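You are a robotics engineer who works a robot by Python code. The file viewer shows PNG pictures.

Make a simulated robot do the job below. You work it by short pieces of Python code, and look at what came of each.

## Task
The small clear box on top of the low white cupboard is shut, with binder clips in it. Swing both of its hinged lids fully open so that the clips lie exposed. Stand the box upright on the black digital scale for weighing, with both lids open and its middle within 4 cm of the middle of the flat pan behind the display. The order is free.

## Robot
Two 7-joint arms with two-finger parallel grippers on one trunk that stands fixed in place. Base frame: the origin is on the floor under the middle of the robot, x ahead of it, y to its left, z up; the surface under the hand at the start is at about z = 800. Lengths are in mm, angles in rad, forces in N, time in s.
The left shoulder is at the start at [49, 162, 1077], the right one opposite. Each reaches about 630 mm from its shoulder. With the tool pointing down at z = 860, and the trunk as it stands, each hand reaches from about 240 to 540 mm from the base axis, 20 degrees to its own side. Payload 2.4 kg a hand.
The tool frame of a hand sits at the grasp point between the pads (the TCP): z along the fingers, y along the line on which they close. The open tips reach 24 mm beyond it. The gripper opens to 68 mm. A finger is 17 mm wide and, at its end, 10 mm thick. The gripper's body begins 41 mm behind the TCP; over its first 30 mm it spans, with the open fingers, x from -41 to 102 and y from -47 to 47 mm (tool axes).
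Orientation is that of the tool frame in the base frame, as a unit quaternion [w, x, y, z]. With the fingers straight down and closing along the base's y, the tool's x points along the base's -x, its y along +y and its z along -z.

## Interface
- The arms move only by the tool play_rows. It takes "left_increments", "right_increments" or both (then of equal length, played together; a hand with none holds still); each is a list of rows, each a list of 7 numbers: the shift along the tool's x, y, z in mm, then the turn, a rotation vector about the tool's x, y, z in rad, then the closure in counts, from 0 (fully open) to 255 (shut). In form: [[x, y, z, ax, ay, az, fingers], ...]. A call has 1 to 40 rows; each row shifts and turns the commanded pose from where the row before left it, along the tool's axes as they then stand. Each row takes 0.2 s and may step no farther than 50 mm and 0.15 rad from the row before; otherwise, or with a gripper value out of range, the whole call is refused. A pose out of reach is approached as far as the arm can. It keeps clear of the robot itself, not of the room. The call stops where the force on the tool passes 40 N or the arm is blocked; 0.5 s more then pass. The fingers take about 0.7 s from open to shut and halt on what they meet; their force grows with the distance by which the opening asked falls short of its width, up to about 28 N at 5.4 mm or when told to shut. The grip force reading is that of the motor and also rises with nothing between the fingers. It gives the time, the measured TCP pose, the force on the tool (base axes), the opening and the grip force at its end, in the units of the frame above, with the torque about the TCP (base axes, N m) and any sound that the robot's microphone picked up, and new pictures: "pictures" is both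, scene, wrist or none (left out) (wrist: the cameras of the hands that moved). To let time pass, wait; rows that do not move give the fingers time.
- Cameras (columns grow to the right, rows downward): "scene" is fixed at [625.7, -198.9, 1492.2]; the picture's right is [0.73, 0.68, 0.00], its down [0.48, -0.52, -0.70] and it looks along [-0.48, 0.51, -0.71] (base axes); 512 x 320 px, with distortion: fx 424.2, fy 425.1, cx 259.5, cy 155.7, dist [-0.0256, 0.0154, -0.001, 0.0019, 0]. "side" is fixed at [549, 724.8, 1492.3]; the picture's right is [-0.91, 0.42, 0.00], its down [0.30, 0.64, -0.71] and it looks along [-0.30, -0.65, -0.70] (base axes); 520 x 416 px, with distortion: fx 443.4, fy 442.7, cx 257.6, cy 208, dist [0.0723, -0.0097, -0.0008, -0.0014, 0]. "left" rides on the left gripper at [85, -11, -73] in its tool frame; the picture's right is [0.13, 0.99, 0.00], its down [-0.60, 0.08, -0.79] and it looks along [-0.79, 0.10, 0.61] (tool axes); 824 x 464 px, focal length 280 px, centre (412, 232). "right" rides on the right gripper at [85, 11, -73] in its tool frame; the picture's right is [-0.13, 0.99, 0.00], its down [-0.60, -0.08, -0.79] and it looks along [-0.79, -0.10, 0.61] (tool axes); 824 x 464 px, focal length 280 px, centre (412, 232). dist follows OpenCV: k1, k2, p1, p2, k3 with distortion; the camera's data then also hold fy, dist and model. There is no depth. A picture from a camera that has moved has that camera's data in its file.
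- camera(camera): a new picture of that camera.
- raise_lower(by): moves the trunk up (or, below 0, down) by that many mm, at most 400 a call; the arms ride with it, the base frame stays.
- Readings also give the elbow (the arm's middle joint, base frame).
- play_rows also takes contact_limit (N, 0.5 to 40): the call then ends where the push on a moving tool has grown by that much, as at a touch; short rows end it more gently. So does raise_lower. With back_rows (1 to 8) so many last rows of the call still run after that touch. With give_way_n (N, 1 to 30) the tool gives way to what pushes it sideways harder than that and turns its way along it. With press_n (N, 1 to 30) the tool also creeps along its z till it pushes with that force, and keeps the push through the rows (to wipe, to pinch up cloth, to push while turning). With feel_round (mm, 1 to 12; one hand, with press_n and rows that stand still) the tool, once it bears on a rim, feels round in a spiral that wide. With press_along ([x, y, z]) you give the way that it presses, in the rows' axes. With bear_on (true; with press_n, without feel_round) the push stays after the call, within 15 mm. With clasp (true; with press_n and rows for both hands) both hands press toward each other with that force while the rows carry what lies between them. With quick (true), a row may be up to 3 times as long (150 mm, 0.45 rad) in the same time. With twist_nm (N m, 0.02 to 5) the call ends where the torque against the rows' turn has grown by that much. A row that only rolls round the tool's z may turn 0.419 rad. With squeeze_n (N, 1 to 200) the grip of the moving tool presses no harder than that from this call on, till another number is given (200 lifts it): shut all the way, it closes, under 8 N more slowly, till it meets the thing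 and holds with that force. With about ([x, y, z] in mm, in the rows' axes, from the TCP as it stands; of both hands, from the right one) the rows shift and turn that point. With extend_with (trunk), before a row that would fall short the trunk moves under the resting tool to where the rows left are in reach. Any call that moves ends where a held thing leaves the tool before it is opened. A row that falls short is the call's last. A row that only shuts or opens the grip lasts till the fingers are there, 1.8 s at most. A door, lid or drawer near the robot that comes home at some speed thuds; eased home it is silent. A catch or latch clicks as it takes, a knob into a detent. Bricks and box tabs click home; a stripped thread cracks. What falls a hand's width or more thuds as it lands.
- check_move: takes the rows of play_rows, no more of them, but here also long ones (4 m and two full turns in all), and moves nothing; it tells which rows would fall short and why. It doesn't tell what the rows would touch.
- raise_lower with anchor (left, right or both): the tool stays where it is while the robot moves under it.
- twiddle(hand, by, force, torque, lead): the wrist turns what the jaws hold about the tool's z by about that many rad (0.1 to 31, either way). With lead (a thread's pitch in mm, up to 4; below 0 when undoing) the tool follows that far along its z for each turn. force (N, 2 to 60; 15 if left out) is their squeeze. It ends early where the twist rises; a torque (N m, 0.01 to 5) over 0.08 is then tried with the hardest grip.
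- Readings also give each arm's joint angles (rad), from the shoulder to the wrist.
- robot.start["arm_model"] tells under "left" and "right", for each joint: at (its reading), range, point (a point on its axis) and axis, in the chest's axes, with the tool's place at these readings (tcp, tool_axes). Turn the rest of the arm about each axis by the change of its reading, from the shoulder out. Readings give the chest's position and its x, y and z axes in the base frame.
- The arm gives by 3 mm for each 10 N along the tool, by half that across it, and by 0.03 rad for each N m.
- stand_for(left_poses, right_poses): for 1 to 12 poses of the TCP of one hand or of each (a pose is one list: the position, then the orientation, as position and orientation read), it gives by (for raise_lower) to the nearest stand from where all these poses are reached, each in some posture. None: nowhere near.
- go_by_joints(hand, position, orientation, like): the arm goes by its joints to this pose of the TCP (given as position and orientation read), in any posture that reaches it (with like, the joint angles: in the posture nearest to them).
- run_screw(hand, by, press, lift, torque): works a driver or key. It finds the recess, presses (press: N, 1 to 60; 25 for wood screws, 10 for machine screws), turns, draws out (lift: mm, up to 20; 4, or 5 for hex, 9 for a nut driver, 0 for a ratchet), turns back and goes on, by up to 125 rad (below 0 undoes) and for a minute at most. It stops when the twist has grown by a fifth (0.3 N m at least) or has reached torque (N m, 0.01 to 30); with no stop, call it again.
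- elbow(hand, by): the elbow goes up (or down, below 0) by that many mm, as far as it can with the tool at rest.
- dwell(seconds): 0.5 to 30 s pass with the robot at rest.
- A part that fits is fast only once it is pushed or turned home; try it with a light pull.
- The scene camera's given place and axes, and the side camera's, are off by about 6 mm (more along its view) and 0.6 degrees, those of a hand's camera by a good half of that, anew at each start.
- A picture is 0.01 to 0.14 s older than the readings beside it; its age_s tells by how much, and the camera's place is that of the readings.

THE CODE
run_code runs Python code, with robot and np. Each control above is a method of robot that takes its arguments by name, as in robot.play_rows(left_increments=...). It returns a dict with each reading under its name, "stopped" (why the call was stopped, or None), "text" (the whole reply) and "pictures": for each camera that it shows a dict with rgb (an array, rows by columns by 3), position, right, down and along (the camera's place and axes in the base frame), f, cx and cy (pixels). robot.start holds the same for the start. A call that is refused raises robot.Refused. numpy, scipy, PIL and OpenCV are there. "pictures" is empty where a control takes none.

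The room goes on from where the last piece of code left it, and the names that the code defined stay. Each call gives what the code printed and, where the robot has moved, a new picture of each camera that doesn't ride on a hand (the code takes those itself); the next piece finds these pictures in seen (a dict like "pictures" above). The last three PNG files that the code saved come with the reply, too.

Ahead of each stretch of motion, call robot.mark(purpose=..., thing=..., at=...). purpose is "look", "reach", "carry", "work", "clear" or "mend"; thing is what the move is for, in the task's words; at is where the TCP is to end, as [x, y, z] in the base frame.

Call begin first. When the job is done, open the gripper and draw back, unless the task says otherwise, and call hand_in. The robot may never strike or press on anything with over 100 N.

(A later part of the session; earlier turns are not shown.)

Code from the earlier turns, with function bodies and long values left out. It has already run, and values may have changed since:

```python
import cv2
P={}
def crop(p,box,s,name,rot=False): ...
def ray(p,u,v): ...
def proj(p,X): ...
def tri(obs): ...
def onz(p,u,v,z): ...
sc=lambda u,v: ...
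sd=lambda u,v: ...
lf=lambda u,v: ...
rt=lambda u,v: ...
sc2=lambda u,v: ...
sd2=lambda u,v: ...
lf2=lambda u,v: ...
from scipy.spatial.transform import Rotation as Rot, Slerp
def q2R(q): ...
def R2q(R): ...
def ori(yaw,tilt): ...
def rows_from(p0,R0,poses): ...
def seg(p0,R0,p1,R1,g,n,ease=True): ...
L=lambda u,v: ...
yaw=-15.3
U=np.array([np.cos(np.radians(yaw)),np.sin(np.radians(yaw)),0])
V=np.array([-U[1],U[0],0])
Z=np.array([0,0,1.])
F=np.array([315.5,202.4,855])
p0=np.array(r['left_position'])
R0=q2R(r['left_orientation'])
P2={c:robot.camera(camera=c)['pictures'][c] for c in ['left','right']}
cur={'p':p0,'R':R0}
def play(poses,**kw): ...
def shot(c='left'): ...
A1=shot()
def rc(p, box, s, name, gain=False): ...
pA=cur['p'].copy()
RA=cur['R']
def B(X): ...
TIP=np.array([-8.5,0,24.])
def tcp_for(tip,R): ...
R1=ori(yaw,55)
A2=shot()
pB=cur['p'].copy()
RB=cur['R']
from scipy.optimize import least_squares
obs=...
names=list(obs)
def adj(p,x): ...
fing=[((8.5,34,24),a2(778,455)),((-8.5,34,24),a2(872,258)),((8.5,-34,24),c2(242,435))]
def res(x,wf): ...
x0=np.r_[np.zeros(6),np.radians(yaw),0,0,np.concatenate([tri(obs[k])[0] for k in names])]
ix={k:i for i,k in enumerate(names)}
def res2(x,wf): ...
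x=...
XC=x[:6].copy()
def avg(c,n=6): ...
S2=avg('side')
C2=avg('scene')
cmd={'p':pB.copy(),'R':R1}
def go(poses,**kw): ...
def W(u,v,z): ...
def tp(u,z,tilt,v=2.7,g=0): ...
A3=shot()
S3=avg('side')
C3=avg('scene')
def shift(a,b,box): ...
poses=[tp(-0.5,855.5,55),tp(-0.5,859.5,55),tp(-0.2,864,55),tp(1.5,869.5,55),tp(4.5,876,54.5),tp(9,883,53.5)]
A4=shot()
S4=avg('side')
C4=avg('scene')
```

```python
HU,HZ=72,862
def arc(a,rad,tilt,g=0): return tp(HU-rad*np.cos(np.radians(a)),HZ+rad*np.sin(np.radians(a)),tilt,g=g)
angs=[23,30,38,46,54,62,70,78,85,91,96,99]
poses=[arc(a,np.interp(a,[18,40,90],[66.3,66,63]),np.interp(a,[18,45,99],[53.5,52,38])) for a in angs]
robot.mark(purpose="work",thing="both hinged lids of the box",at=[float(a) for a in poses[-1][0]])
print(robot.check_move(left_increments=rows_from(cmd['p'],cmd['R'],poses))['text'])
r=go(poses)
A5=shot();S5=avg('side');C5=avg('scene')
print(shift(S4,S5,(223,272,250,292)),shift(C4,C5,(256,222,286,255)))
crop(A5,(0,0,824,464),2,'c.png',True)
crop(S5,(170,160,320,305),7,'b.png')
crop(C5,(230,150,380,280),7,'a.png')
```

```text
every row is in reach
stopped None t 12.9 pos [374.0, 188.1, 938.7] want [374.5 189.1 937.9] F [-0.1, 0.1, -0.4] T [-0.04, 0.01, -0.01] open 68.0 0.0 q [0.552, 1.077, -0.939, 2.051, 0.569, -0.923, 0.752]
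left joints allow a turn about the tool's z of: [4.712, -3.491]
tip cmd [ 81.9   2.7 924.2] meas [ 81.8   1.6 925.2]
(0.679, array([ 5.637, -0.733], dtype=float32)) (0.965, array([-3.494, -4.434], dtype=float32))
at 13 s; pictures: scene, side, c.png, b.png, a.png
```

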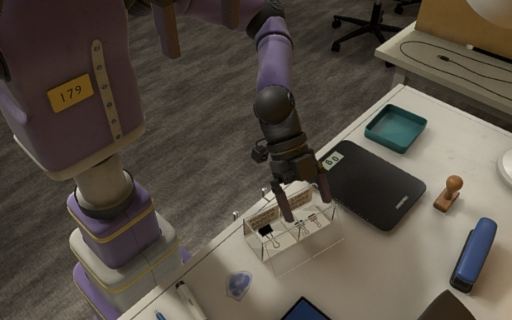

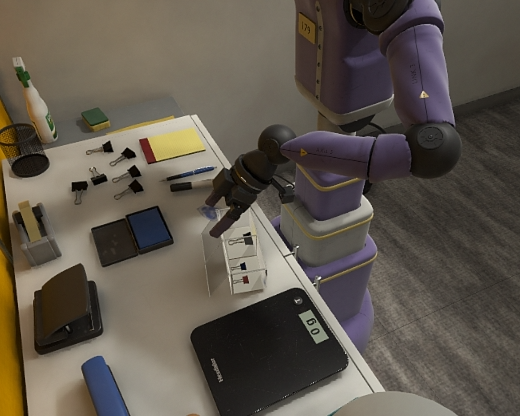

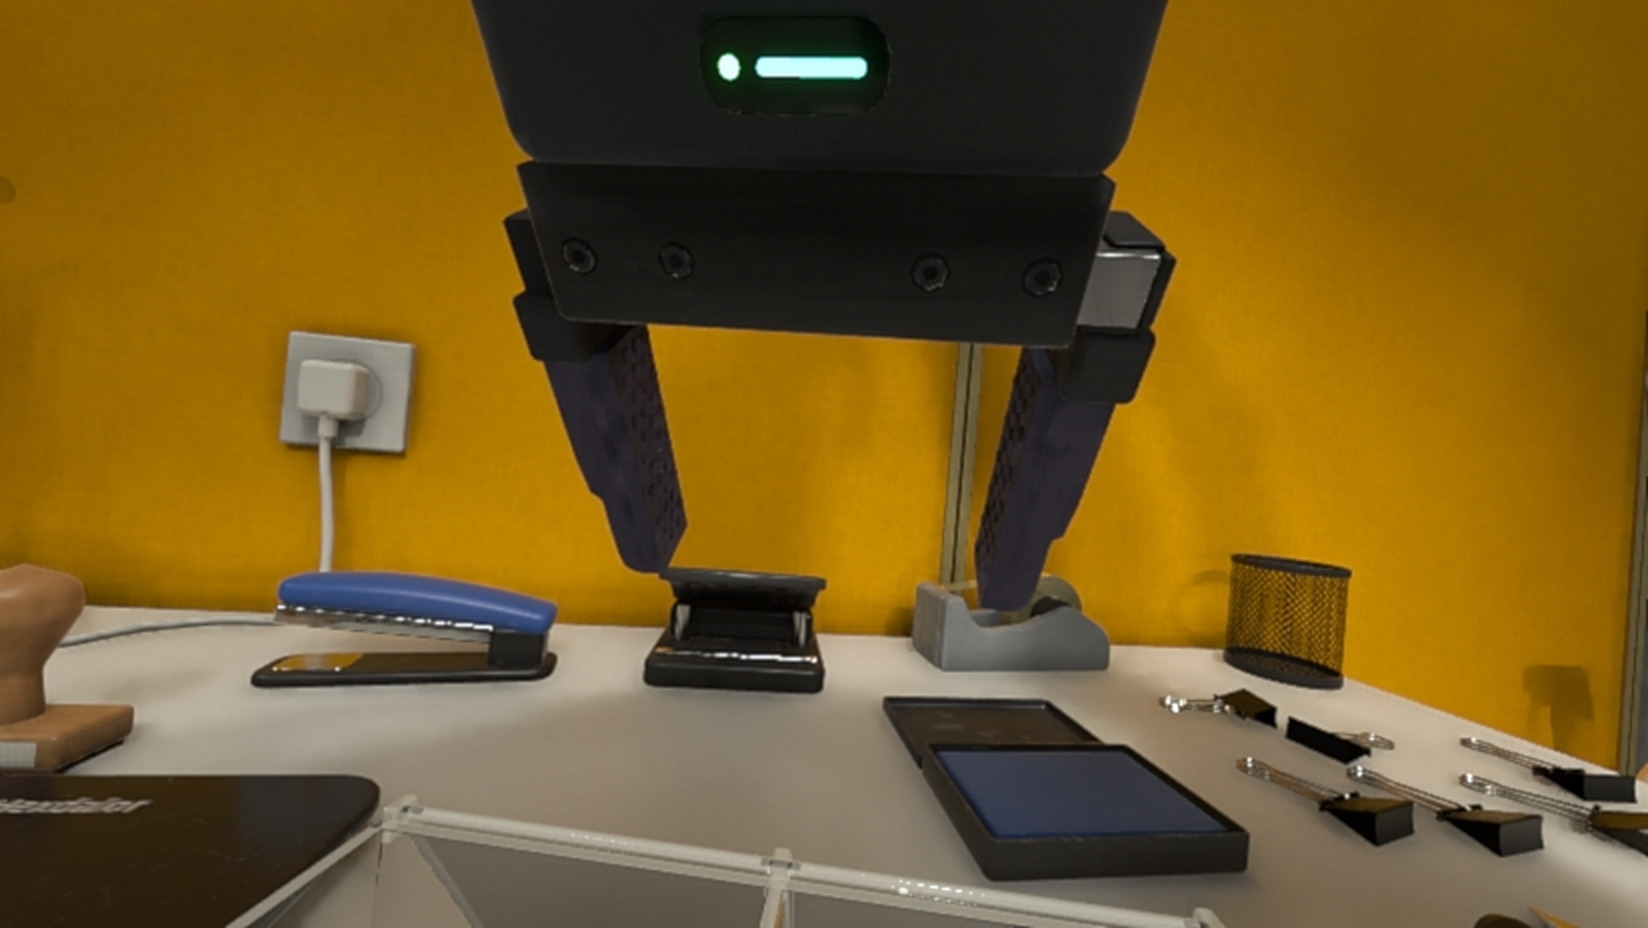

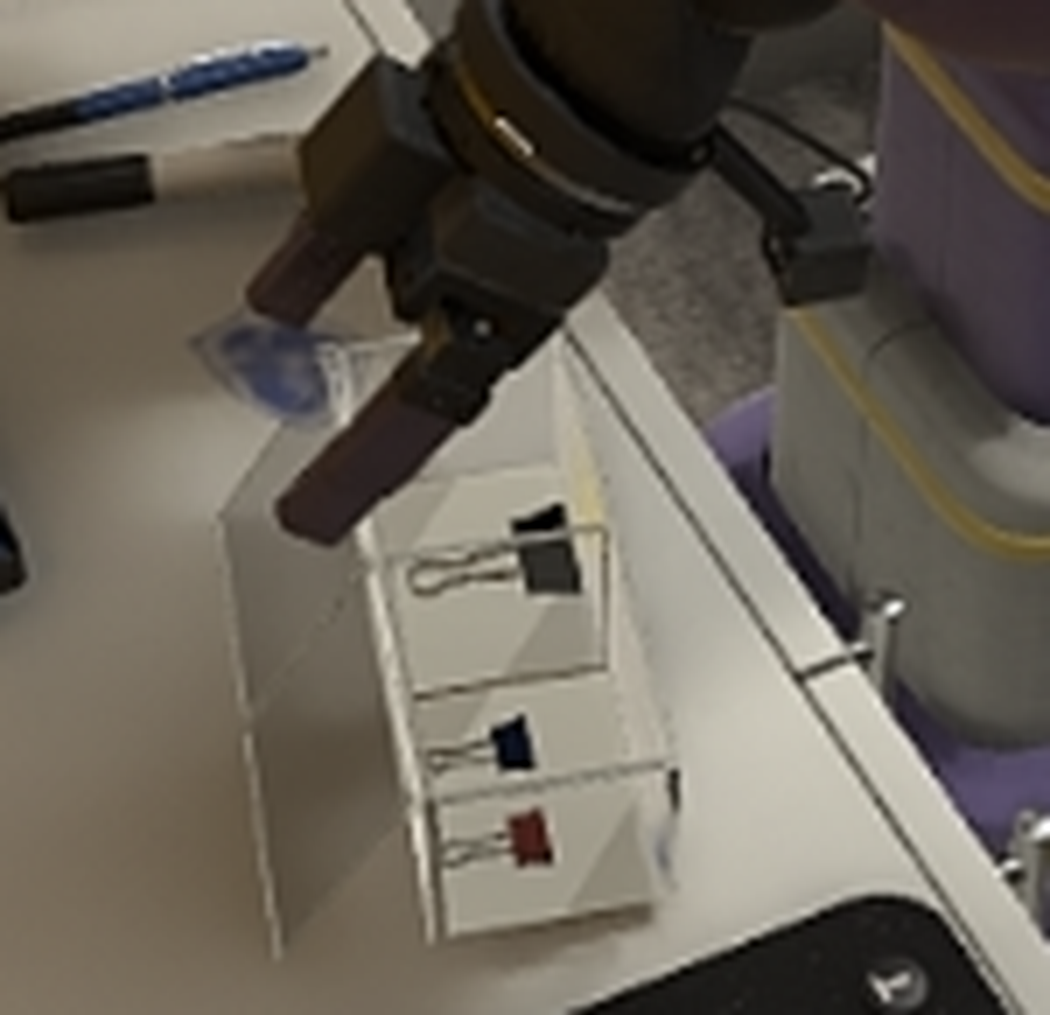

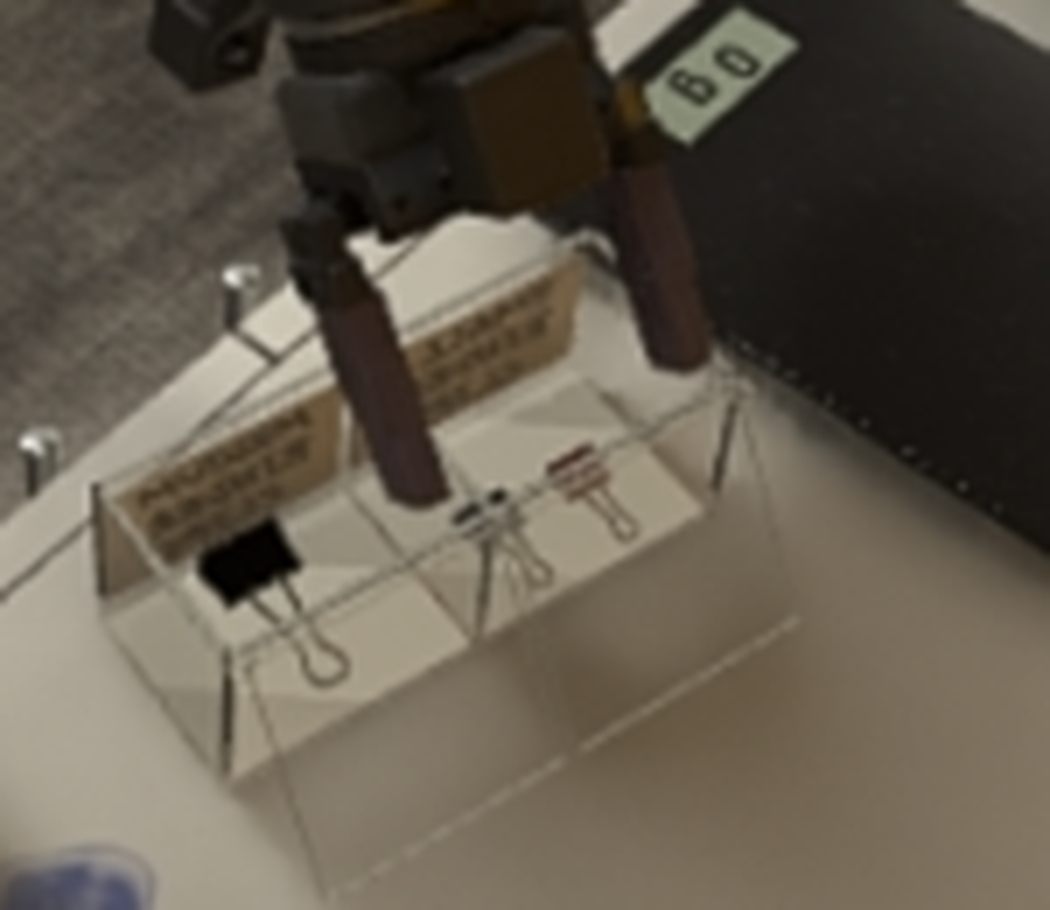

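```python
s5=lambda u,v:(S5,170+u/7-.5,160+v/7-.5)
c5=lambda u,v:(C5,230+u/7-.5,150+v/7-.5)
l5=lambda u,v:(adj(A5,XC*0.6),823.5-u/2,463.5-v/2)
for k,o in {'lidtip R':[s5(222,515),c5(328,900)],'lidtip L':[s5(280,957),c5(800,620)],'lidtip M':[s5(248,727),c5(573,755)],
 'hinge R':[s5(328,352),c5(245,660)],'hinge L':[s5(410,808),c5(742,388)],
 'botback L':[s5(445,935),c5(703,512)],'topfront L':[s5(672,765),c5(588,235)],'topfront M':[s5(610,528),c5(345,360)],'topfront R':[s5(558,318),c5(97,483)]}.items():
    X,e=tri(o);print(k,B(X),e)
print('ref before', B(tri([sc(285,655),sd(188,165)])[0]),B(tri([sc(872,350),sd(265,685)])[0]),B(tri([sc(825,490),sd(312,832)])[0]))
for uv in [(405,812),(779,865),(1207,922)]: print(B(onz(*l5(*uv),862)),B(onz(A5,*l5(*uv)[1:],864)))
```

```text
lidtip R [ 98.4 -78.8 793.2] [0.5, 0.5]
lidtip L [ 95.4  80.8 790.9] [0.6, 0.6]
lidtip M [ 96.9   1.5 790.9] [1.1, 1.1]
hinge R [ 61.2 -80.4 856.1] [1.5, 1.5]
hinge L [ 57.   82.6 851.1] [1.8, 1.8]
botback L [ 51.4  81.1 790.2] [0.2, 0.2]
topfront L [-10.6  80.4 850.4] [0.9, 0.9]
topfront M [ -8.8  -3.8 850.4] [1.4, 1.4]
topfront R [ -6.6 -84.2 854.8] [1.0, 1.0]
ref before [ 67.  -81.9 855.5] [ 66.6  82.  851.8] [ 60.2  80.9 790.4]
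[ 56.4  81.9 862. ] [ 58.6  82.9 864. ]
[ 58.7   1.8 862. ] [ 60.3   3.4 864. ]
[ 62.1 -80.7 862. ] [ 63.1 -77.8 864. ]
at 13 s; pictures: none, as the robot has not moved
```

```python
yaw2=-13.7
Rg=ori(yaw2,20);pg=W(26,2.6,853)
def bez(pts,R0,R1,gs,n):
    sl=Slerp([0,1],Rot.concatenate([R0,R1]));out=[]
    for i in range(1,n+1):
        t=i/n;s=0.35*t+0.65*(3*t*t-2*t**3);q=[np.array(a,float) for a in pts]
        while len(q)>1:q=[(1-s)*a+s*b for a,b in zip(q,q[1:])]
        out.append((q[0],sl(min(1,s*1.15)),gs(t) if callable(gs) else gs))
    return out
poses=bez([cmd['p'],W(18,2.6,922),pg],cmd['R'],Rg,lambda t:min(165,round(260*t)),9)
print([B(p+R.apply(TIP))[[0,2]] for p,R,g in poses])
print(robot.check_move(left_increments=rows_from(cmd['p'],cmd['R'],poses+[(pg+Z*45,Rg,255),([450,401,895],ori(0,20),255),([450,401,876],ori(0,20),255),([400,401,867],ori(0,20),255)]))['text'])
robot.mark(purpose="reach",thing="small clear box, by its middle divider",at=[float(a) for a in pg])
r=go(poses)
A6=shot();S6=avg('side');C6=avg('scene')
crop(A6,(0,0,824,464),2,'c.png',True)
crop(S6,(170,160,320,305),7,'b.png')
crop(C6,(230,150,380,280),7,'a.png')
```

```text
[array([ 76.6, 921.6]), array([ 68.8, 916.6]), array([ 60.3, 908.7]), array([ 52.5, 897.9]), array([ 46.5, 884.4]), array([ 42.8, 869.3]), array([ 41.1, 854.2]), array([ 41.4, 841.6]), array([ 42.2, 833.4])]
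left hand would fall short: row 12 (row 12: the arm is stretched; short by 14.0 mm and 0.0 rad; another posture of the arm reaches the last pose; with extend_with the robot looks for a place from which the rows are in reach)
stopped None t 15.3 pos [342.6, 197.6, 853.7] want [341.3 198.  853. ] F [-0.4, -0.2, -0.2] T [0.05, 0.01, -0.02] open 24.6 0.1 q [0.538, 0.942, -1.044, 1.803, 0.695, -1.021, 0.623]
left joints allow a turn about the tool's z of: [4.538, -3.491]
tip cmd [ 42.2   3.1 833.4] meas [ 43.6   3.  834.1]
at 15 s; pictures: scene, side, c.png, b.png, a.png
```

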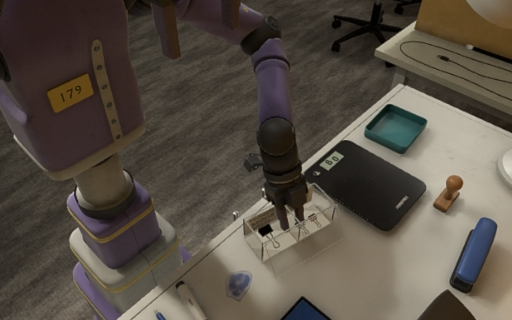

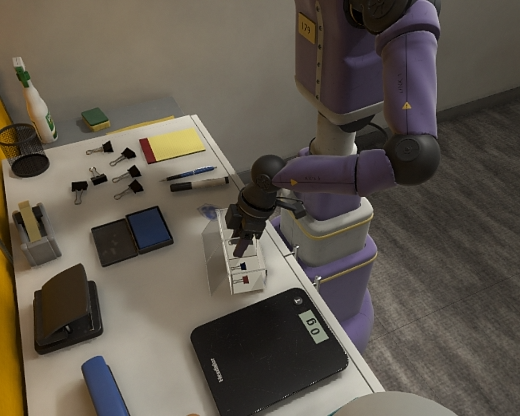

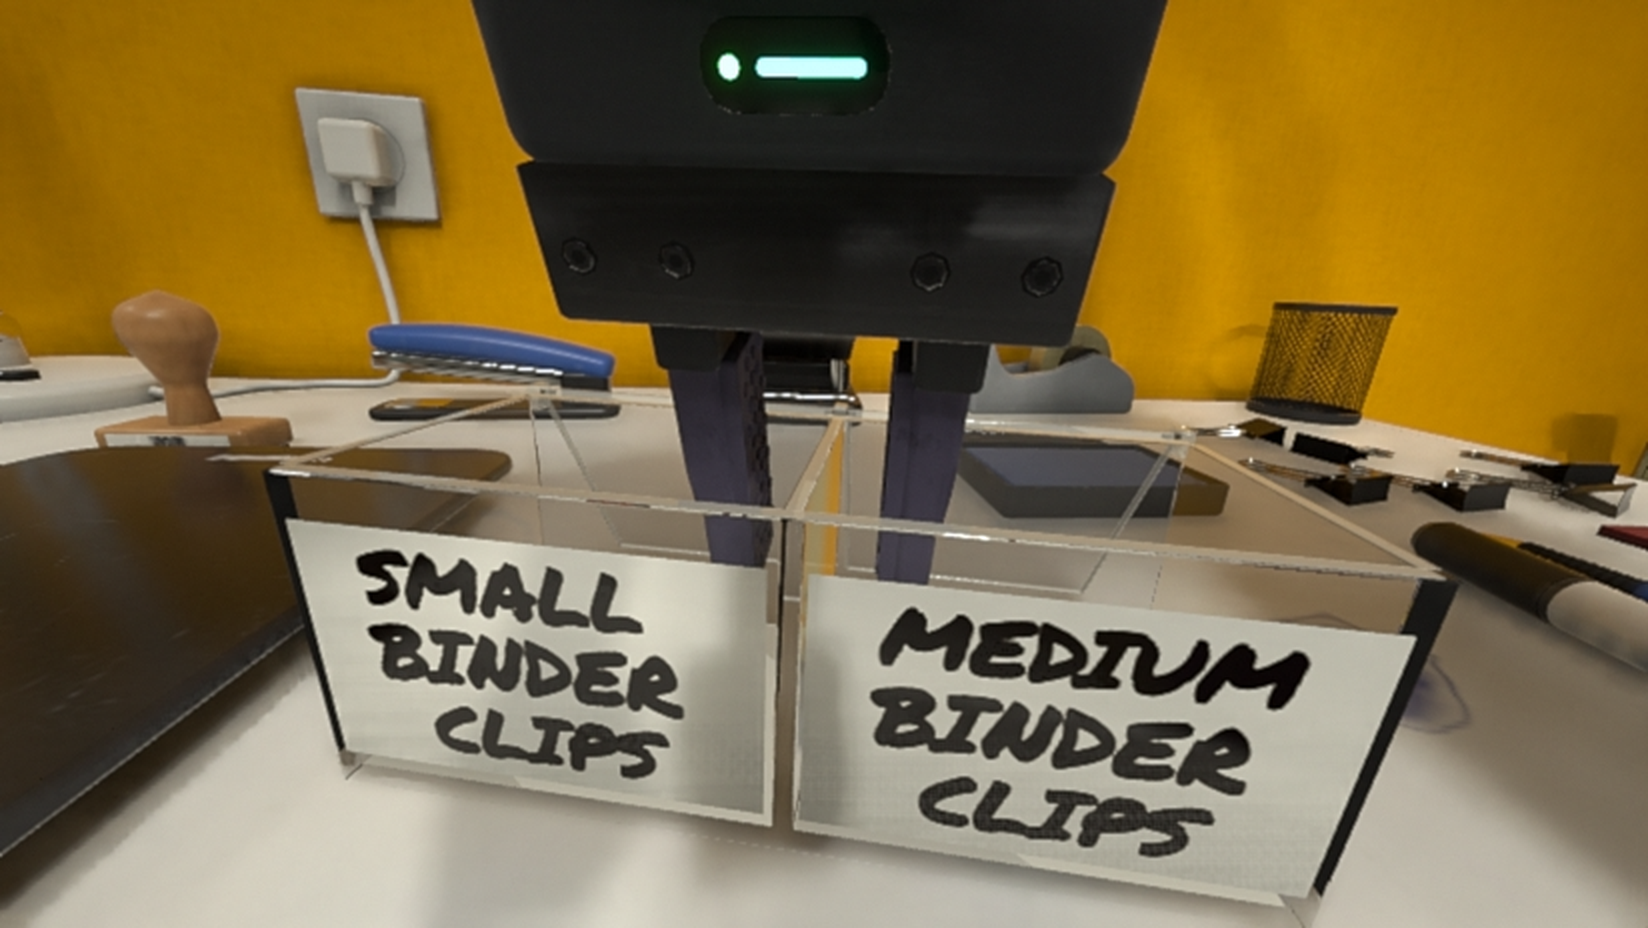

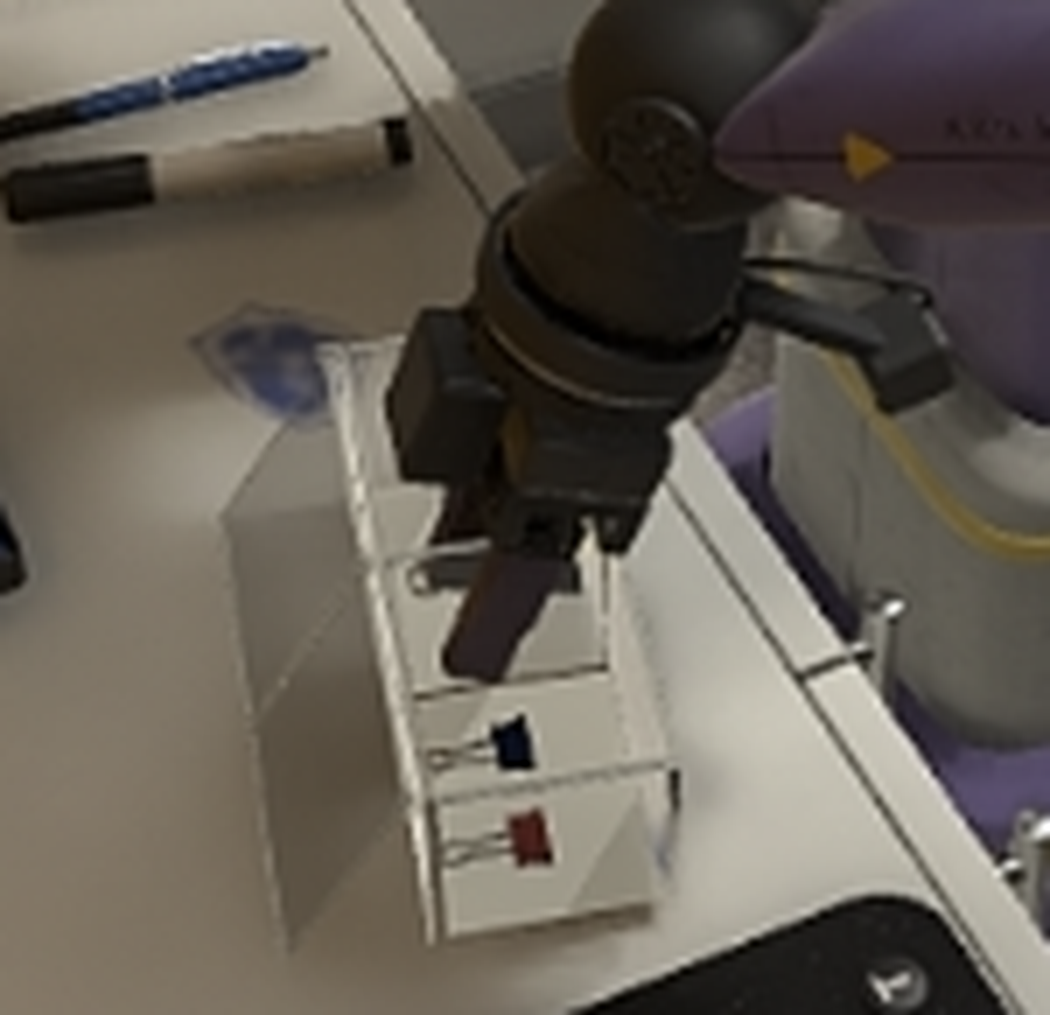

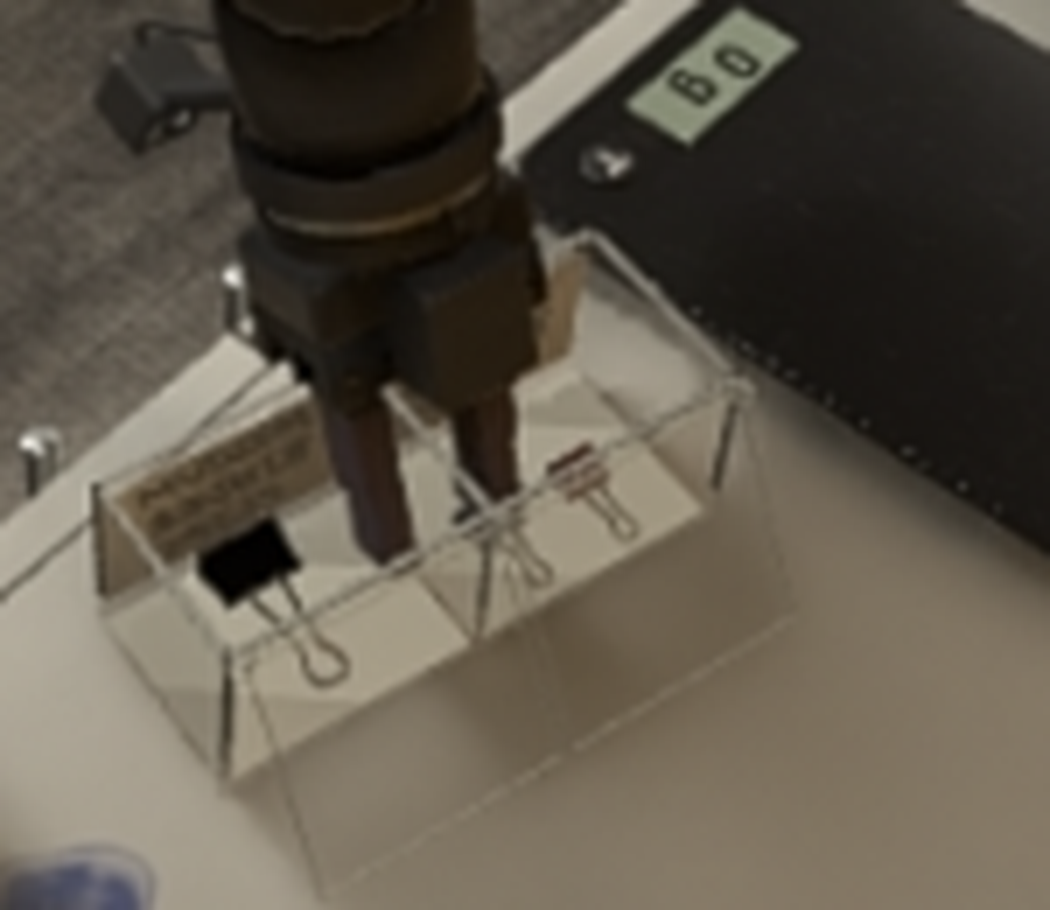

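```python
r=go([(cmd['p'],cmd['R'],255)])
pl=cmd['p']+np.array([6,8,52.])
robot.mark(purpose="carry",thing="small clear box to the black digital scale",at=[402.,401.,873.])
r=go(bez([cmd['p'],cmd['p']+Z*35,pl],Rg,Rg,255,6))
A7=shot();S7=avg('side');C7=avg('scene')
crop(A7,(0,0,824,464),2,'c.png',True)
crop(S7,(170,160,320,305),7,'b.png')
crop(C7,(230,150,380,280),7,'a.png')
```

```text
stopped None t 16.0 pos [342.4, 197.1, 853.8] want [341.3 198.  853. ] F [0.3, 0.1, 0.4] T [0.01, -0.02, -0.03] open 2.8 27.7 q [0.538, 0.941, -1.044, 1.805, 0.696, -1.021, 0.623]
left joints allow a turn about the tool's z of: [4.538, -3.491]
tip cmd [ 42.2   3.1 833.4] meas [ 43.6   2.4 834.2]
stopped None t 17.7 pos [347.4, 205.3, 906.1] want [347.3 206.  905. ] F [0.3, 0.6, -2.2] T [0.02, 0.02, 0.0] open 2.8 28.1 q [0.642, 1.047, -1.023, 1.948, 0.824, -1.133, 0.628]
left joints allow a turn about the tool's z of: [3.84, -3.665]
tip cmd [ 45.9  12.4 885.4] meas [ 46.2  11.7 886.5]
at 18 s; pictures: scene, side, c.png, b.png, a.png
```

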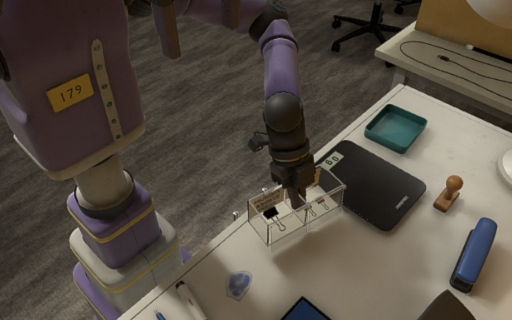

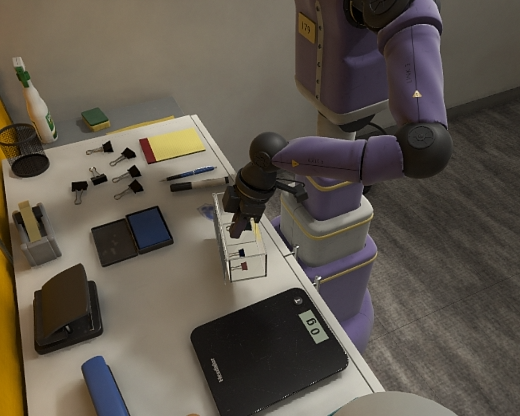

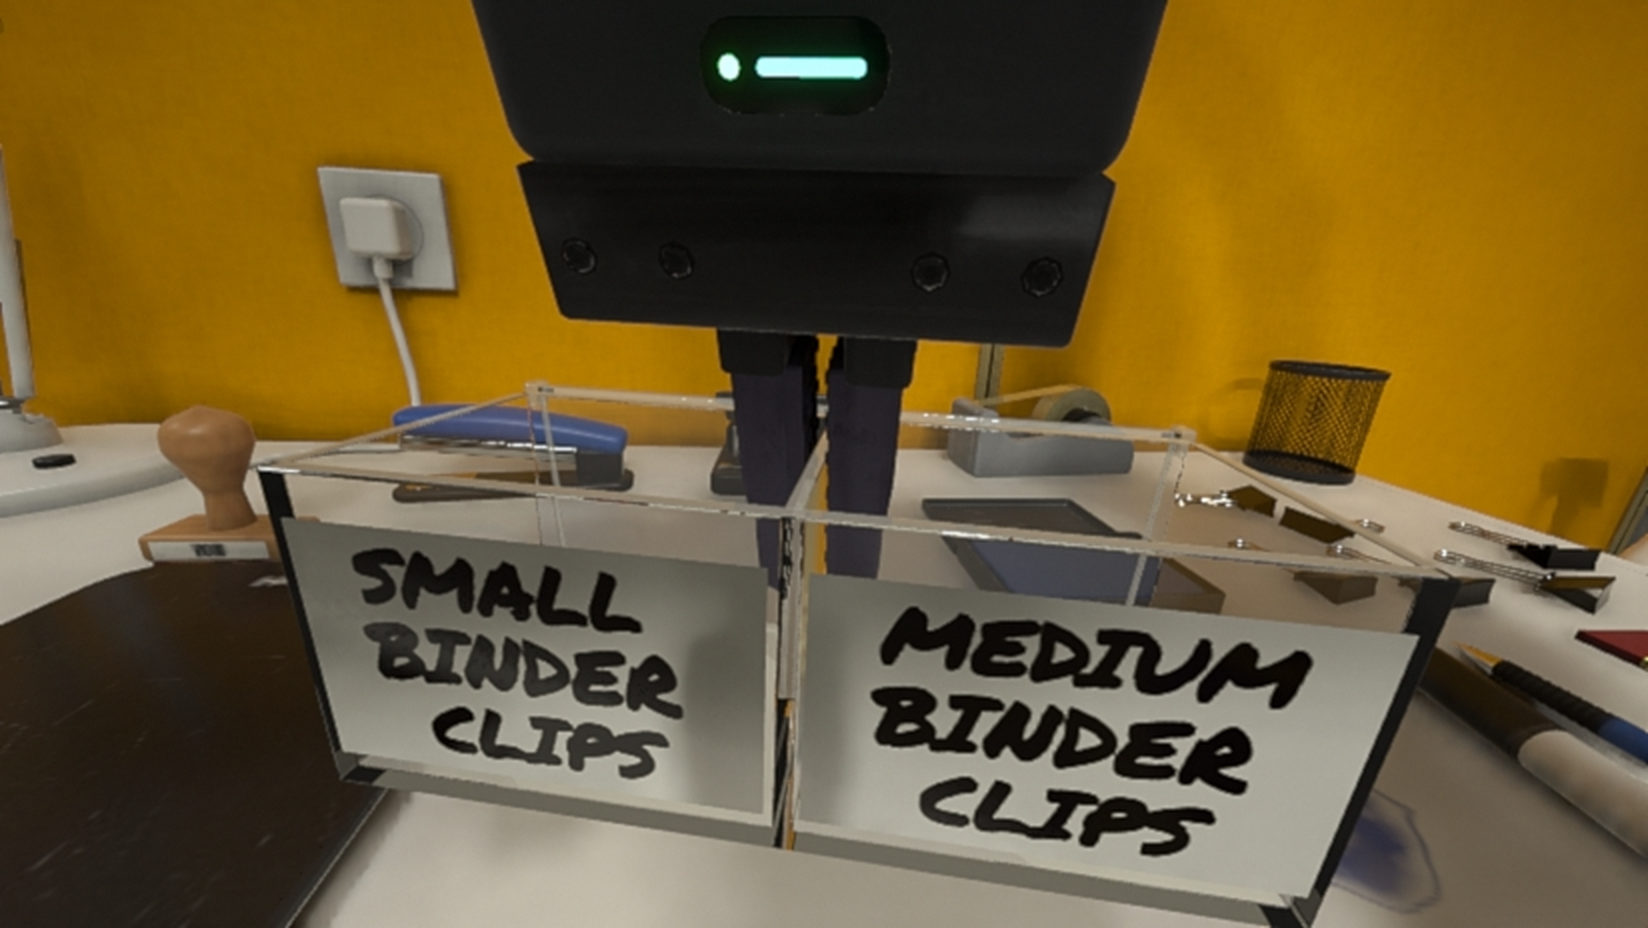

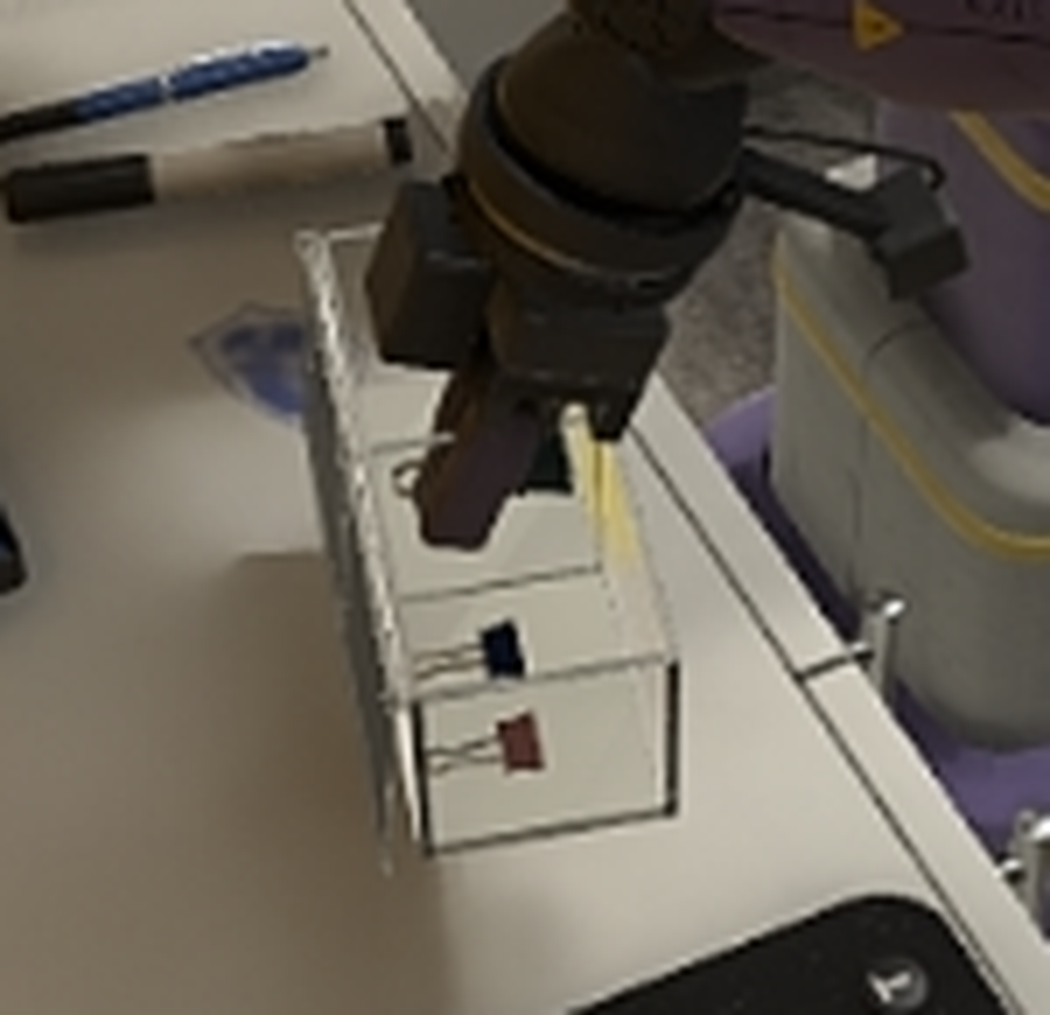

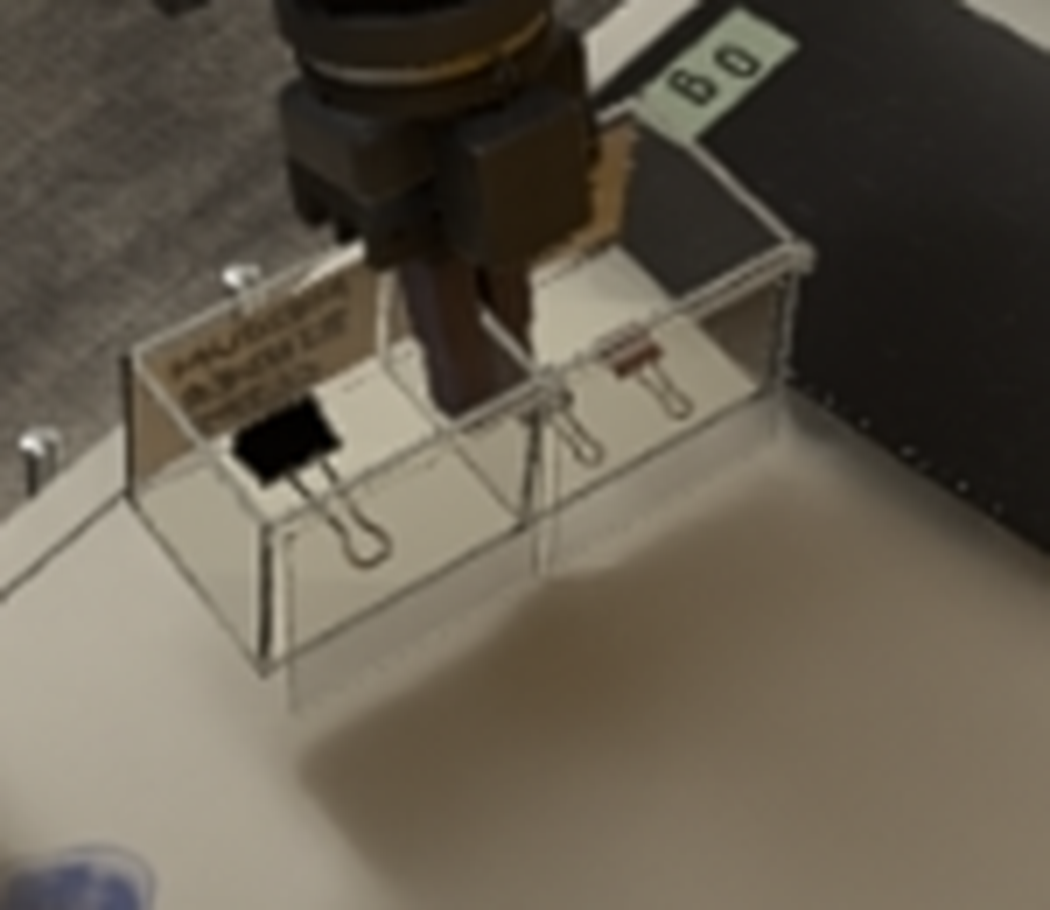

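```python
s7=lambda u,v:(S7,170+u/7-.5,160+v/7-.5)
c7=lambda u,v:(C7,230+u/7-.5,150+v/7-.5)
for k,o in {'lidtip R':[s7(298,415),c7(293,714)],'lidtip L':[s7(386,875),c7(778,440)],
 'hinge R':[s7(306,243),c7(285,538)],'hinge L':[s7(393,705),c7(802,258)],
 'botback L':[s7(427,855),c7(772,392)],'topback L':[s7(415,700),c7(790,255)],'topfront L':[s7(675,655),c7(637,102)]}.items():
    X,e=tri(o);print(k,B(X),e)
# scale top and table, same stereo pair
for k,o in {'dFR':[sc2(205,277),sd2(780,207)],'dFL':[sc2(320,183),sd2(893,378)],'dBR':[sc2(268,320),sd2(711,237)],'dBL':[sc2(380,218),sd2(821,414)],'logo':[sc2(785,543),sd2(220,572)]}.items(): print(k,tri(o))
h=lambda p,u,v,k:(adj(p,XC*k),823.5-u/2,463.5-v/2)
for k in (0,0.6,1):
    print(k,'disp BR',tri([h(A1,94,876,k),h(P['left'],802,744,k)]),'logoR',tri([h(A1,430,541,k),h(P['left'],826,546,k),h(A5,150,801,k),h(A6,332,459,k)]),
      'botL',tri([(adj(p,XC*k),u,v) for p,u,v in obs['botL']]),'botR',tri([(adj(p,XC*k),u,v) for p,u,v in obs['botR']]))
e2=rc(A2,(0,280,260,380),6,'a.png',True)
e4=rc(A4,(0,310,240,464),6,'b.png',True)
S8=avg('side',10)
crop(S8,(205,240,275,295),16,'c.png')
```

```text
lidtip R [ 71.8 -72.7 839.3] [1.4, 1.4]
lidtip L [ 65.8  90.  833.5] [0.7, 0.7]
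hinge R [ 65.  -72.3 907.1] [1.2, 1.2]
hinge L [ 60.1  91.1 903.5] [1.4, 1.4]
botback L [ 56.   93.2 843.2] [0.3, 0.3]
topback L [ 55.6  89.8 902.1] [0.3, 0.3]
topfront L [ -8.4  88.3 903.9] [0.1, 0.1]
dFR (array([280.1, 367. , 807.7]), [0.3, 0.3])
dFL (array([279.8, 428.2, 806.4]), [1.0, 1.0])
dBR (array([304.2, 367. , 806.4]), [0.7, 0.7])
dBL (array([303.4, 428.8, 805.7]), [0.9, 0.9])
logo (array([469.8, 399.6, 804.6]), [0.8, 0.8])
0 disp BR (array([310.2, 370. , 818.9]), [0.2, 0.2]) logoR (array([470.9, 375.7, 820.7]), [1.1, 0.2, 1.3, 1.2]) botL (array([338.8, 286.2, 801.1]), [0.8, 0.8]) botR (array([294.2, 124.8, 800.3]), [1.2, 1.0, 0.7])
0.6 disp BR (array([307.1, 369.5, 818.8]), [1.1, 1.1]) logoR (array([468.6, 376.5, 819.8]), [0.7, 1.1, 0.2, 1.4]) botL (array([337.2, 286.1, 798.8]), [0.4, 0.4]) botR (array([293.2, 122.4, 798.3]), [1.2, 1.0, 0.3])
1 disp BR (array([305. , 369.2, 818.7]), [1.7, 1.7]) logoR (array([467. , 377. , 819.2]), [0.3, 2.0, 1.1, 1.7]) botL (array([336.1, 286.1, 797.2]), [0.2, 0.2]) botR (array([292.5, 120.9, 796.9]), [1.4, 1.0, 0.4])
at 18 s; pictures: a.png, b.png, c.png
```

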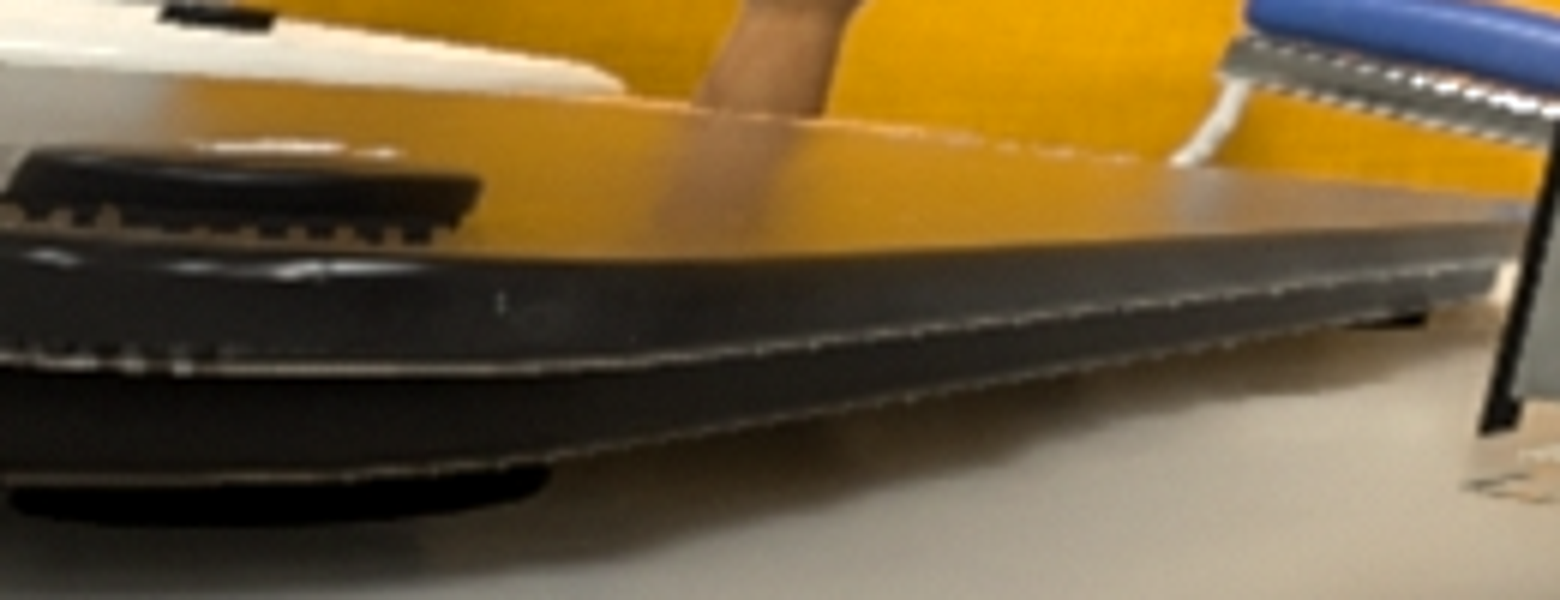

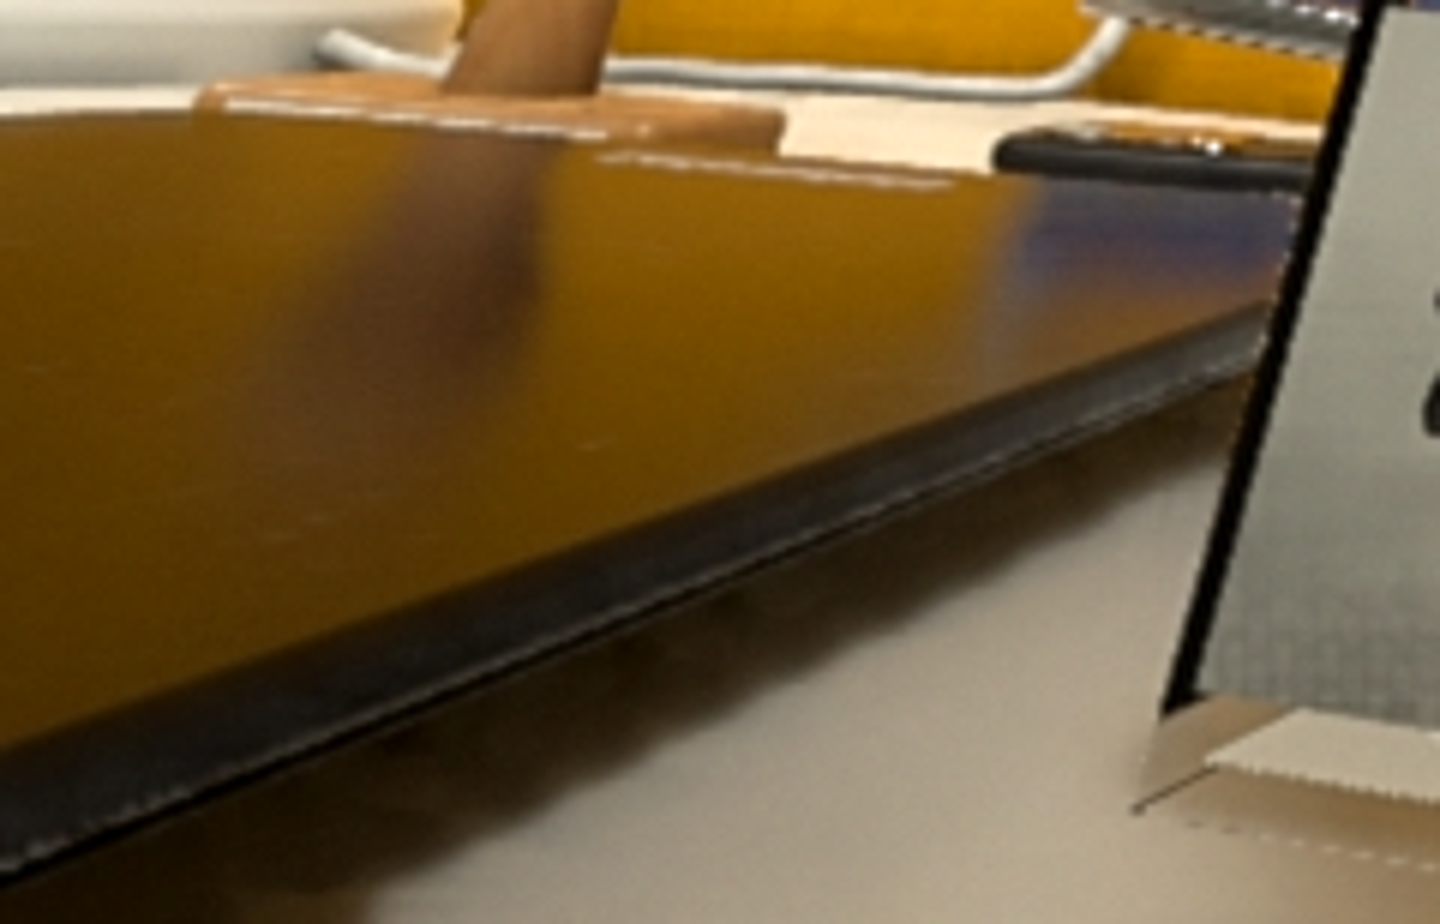

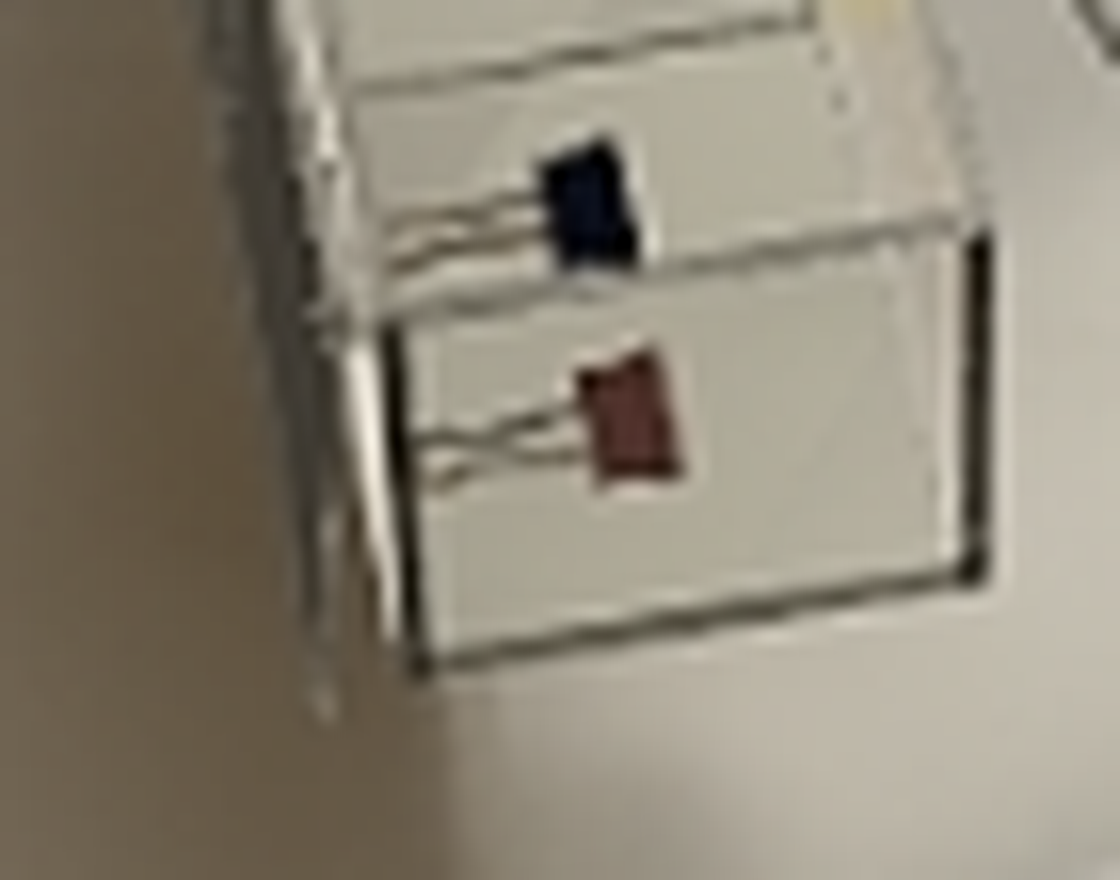

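```python
for yw,x0_,y0_ in [(0,440,399),(0,435,398),(0,430,397),(0,425,396),(3,435,398)]:
    Rp=ori(yw,20)
    ps=bez([cmd['p'],[395,290,918],[x0_+5,y0_,915],[x0_,y0_,888]],Rg,Rp,255,12)+[([x0_-dx,y0_,z],Rp,255) for dx,z in [(3,885),(15,882.3),(43,872)]]
    print(yw,x0_,y0_,robot.check_move(left_increments=rows_from(cmd['p'],cmd['R'],ps))['text'])
print(r['text'])
```

```text
0 440 399 every row is in reach
0 435 398 every row is in reach
0 430 397 every row is in reach
0 425 396 every row is in reach
3 435 398 every row is in reach
time: 17.7
left_position: [347.4, 205.3, 906.1]
left_orientation: [0.173, 0.118, 0.978, -0.02]
left_ft_force: [0.3, 0.6, -2.2]
left_ft_torque: [0.02, 0.02, 0.0]
left_opening: 2.8
left_grasp_force: 28.1
left_joint angles: [0.642, 1.047, -1.023, 1.948, 0.824, -1.133, 0.628]
left_elbow: [119.2, 358.6, 1108.6]
right_position: [326.9, 41.3, 1302.2]
right_orientation: [-0.001, 0.0, 1.0, 0.0]
right_ft_force: [-0.6, 0.3, 0.1]
right_ft_torque: [-0.01, 0.0, 0.01]
right_opening: 67.9
right_grasp_force: 0.0
right_joint angles: [2.272, -0.026, -1.426, 0.967, -1.065, 2.007, -1.984]
right_elbow: [217.3, -130.0, 1365.3]
left joints allow a turn about the tool's z of: [3.84, -3.665]
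trunk travel left (down, up): [-432.0, 418.0]
chest position: [18.4, 3.0, 1217.3]
chest axes: [[0.9985, -0.0001, -0.0553], [0.0, 1.0, -0.002], [0.0553, 0.002, 0.9985]]
at 18 s; pictures: scene, side
```

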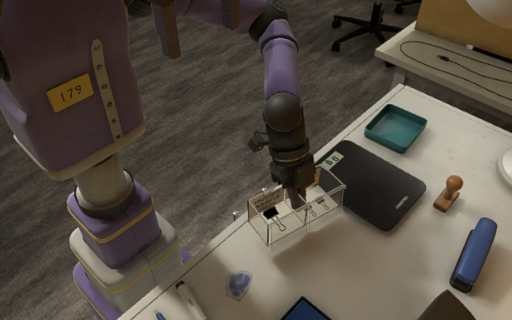

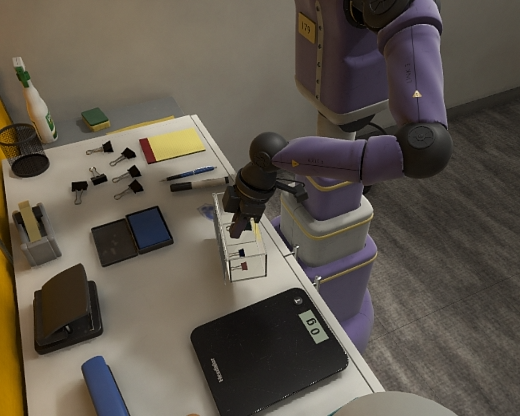

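```python
Rp=ori(0,20)
r=go(bez([cmd['p'],[385,280,914],[438,398,912],[438,400,889]],Rg,Rp,255,13))
A9=shot();S9=avg('side');C9=avg('scene')
crop(A9,(0,0,824,464),2,'c.png',True)
crop(S9,(170,255,350,416),6,'b.png')
crop(C9,(295,120,445,245),7,'a.png')
print(np.degrees((cur['R']*Rp.inv()).as_rotvec()))
```

```text
stopped None t 21.4 pos [436.5, 399.1, 890.4] want [438. 400. 889.] F [-0.4, 1.2, -2.8] T [0.01, -0.02, -0.04] open 2.8 28.1 q [0.895, 0.848, -0.869, 0.744, 1.267, -0.963, -0.258]
left joints allow a turn about the tool's z of: [2.618, -3.316]
tip cmd [ 81.6 227.2 869.4] meas [ 80.6 225.9 870.9]
[-0.113 -0.394 -0.02 ]
at 21 s; pictures: scene, side, c.png, b.png, a.png
```

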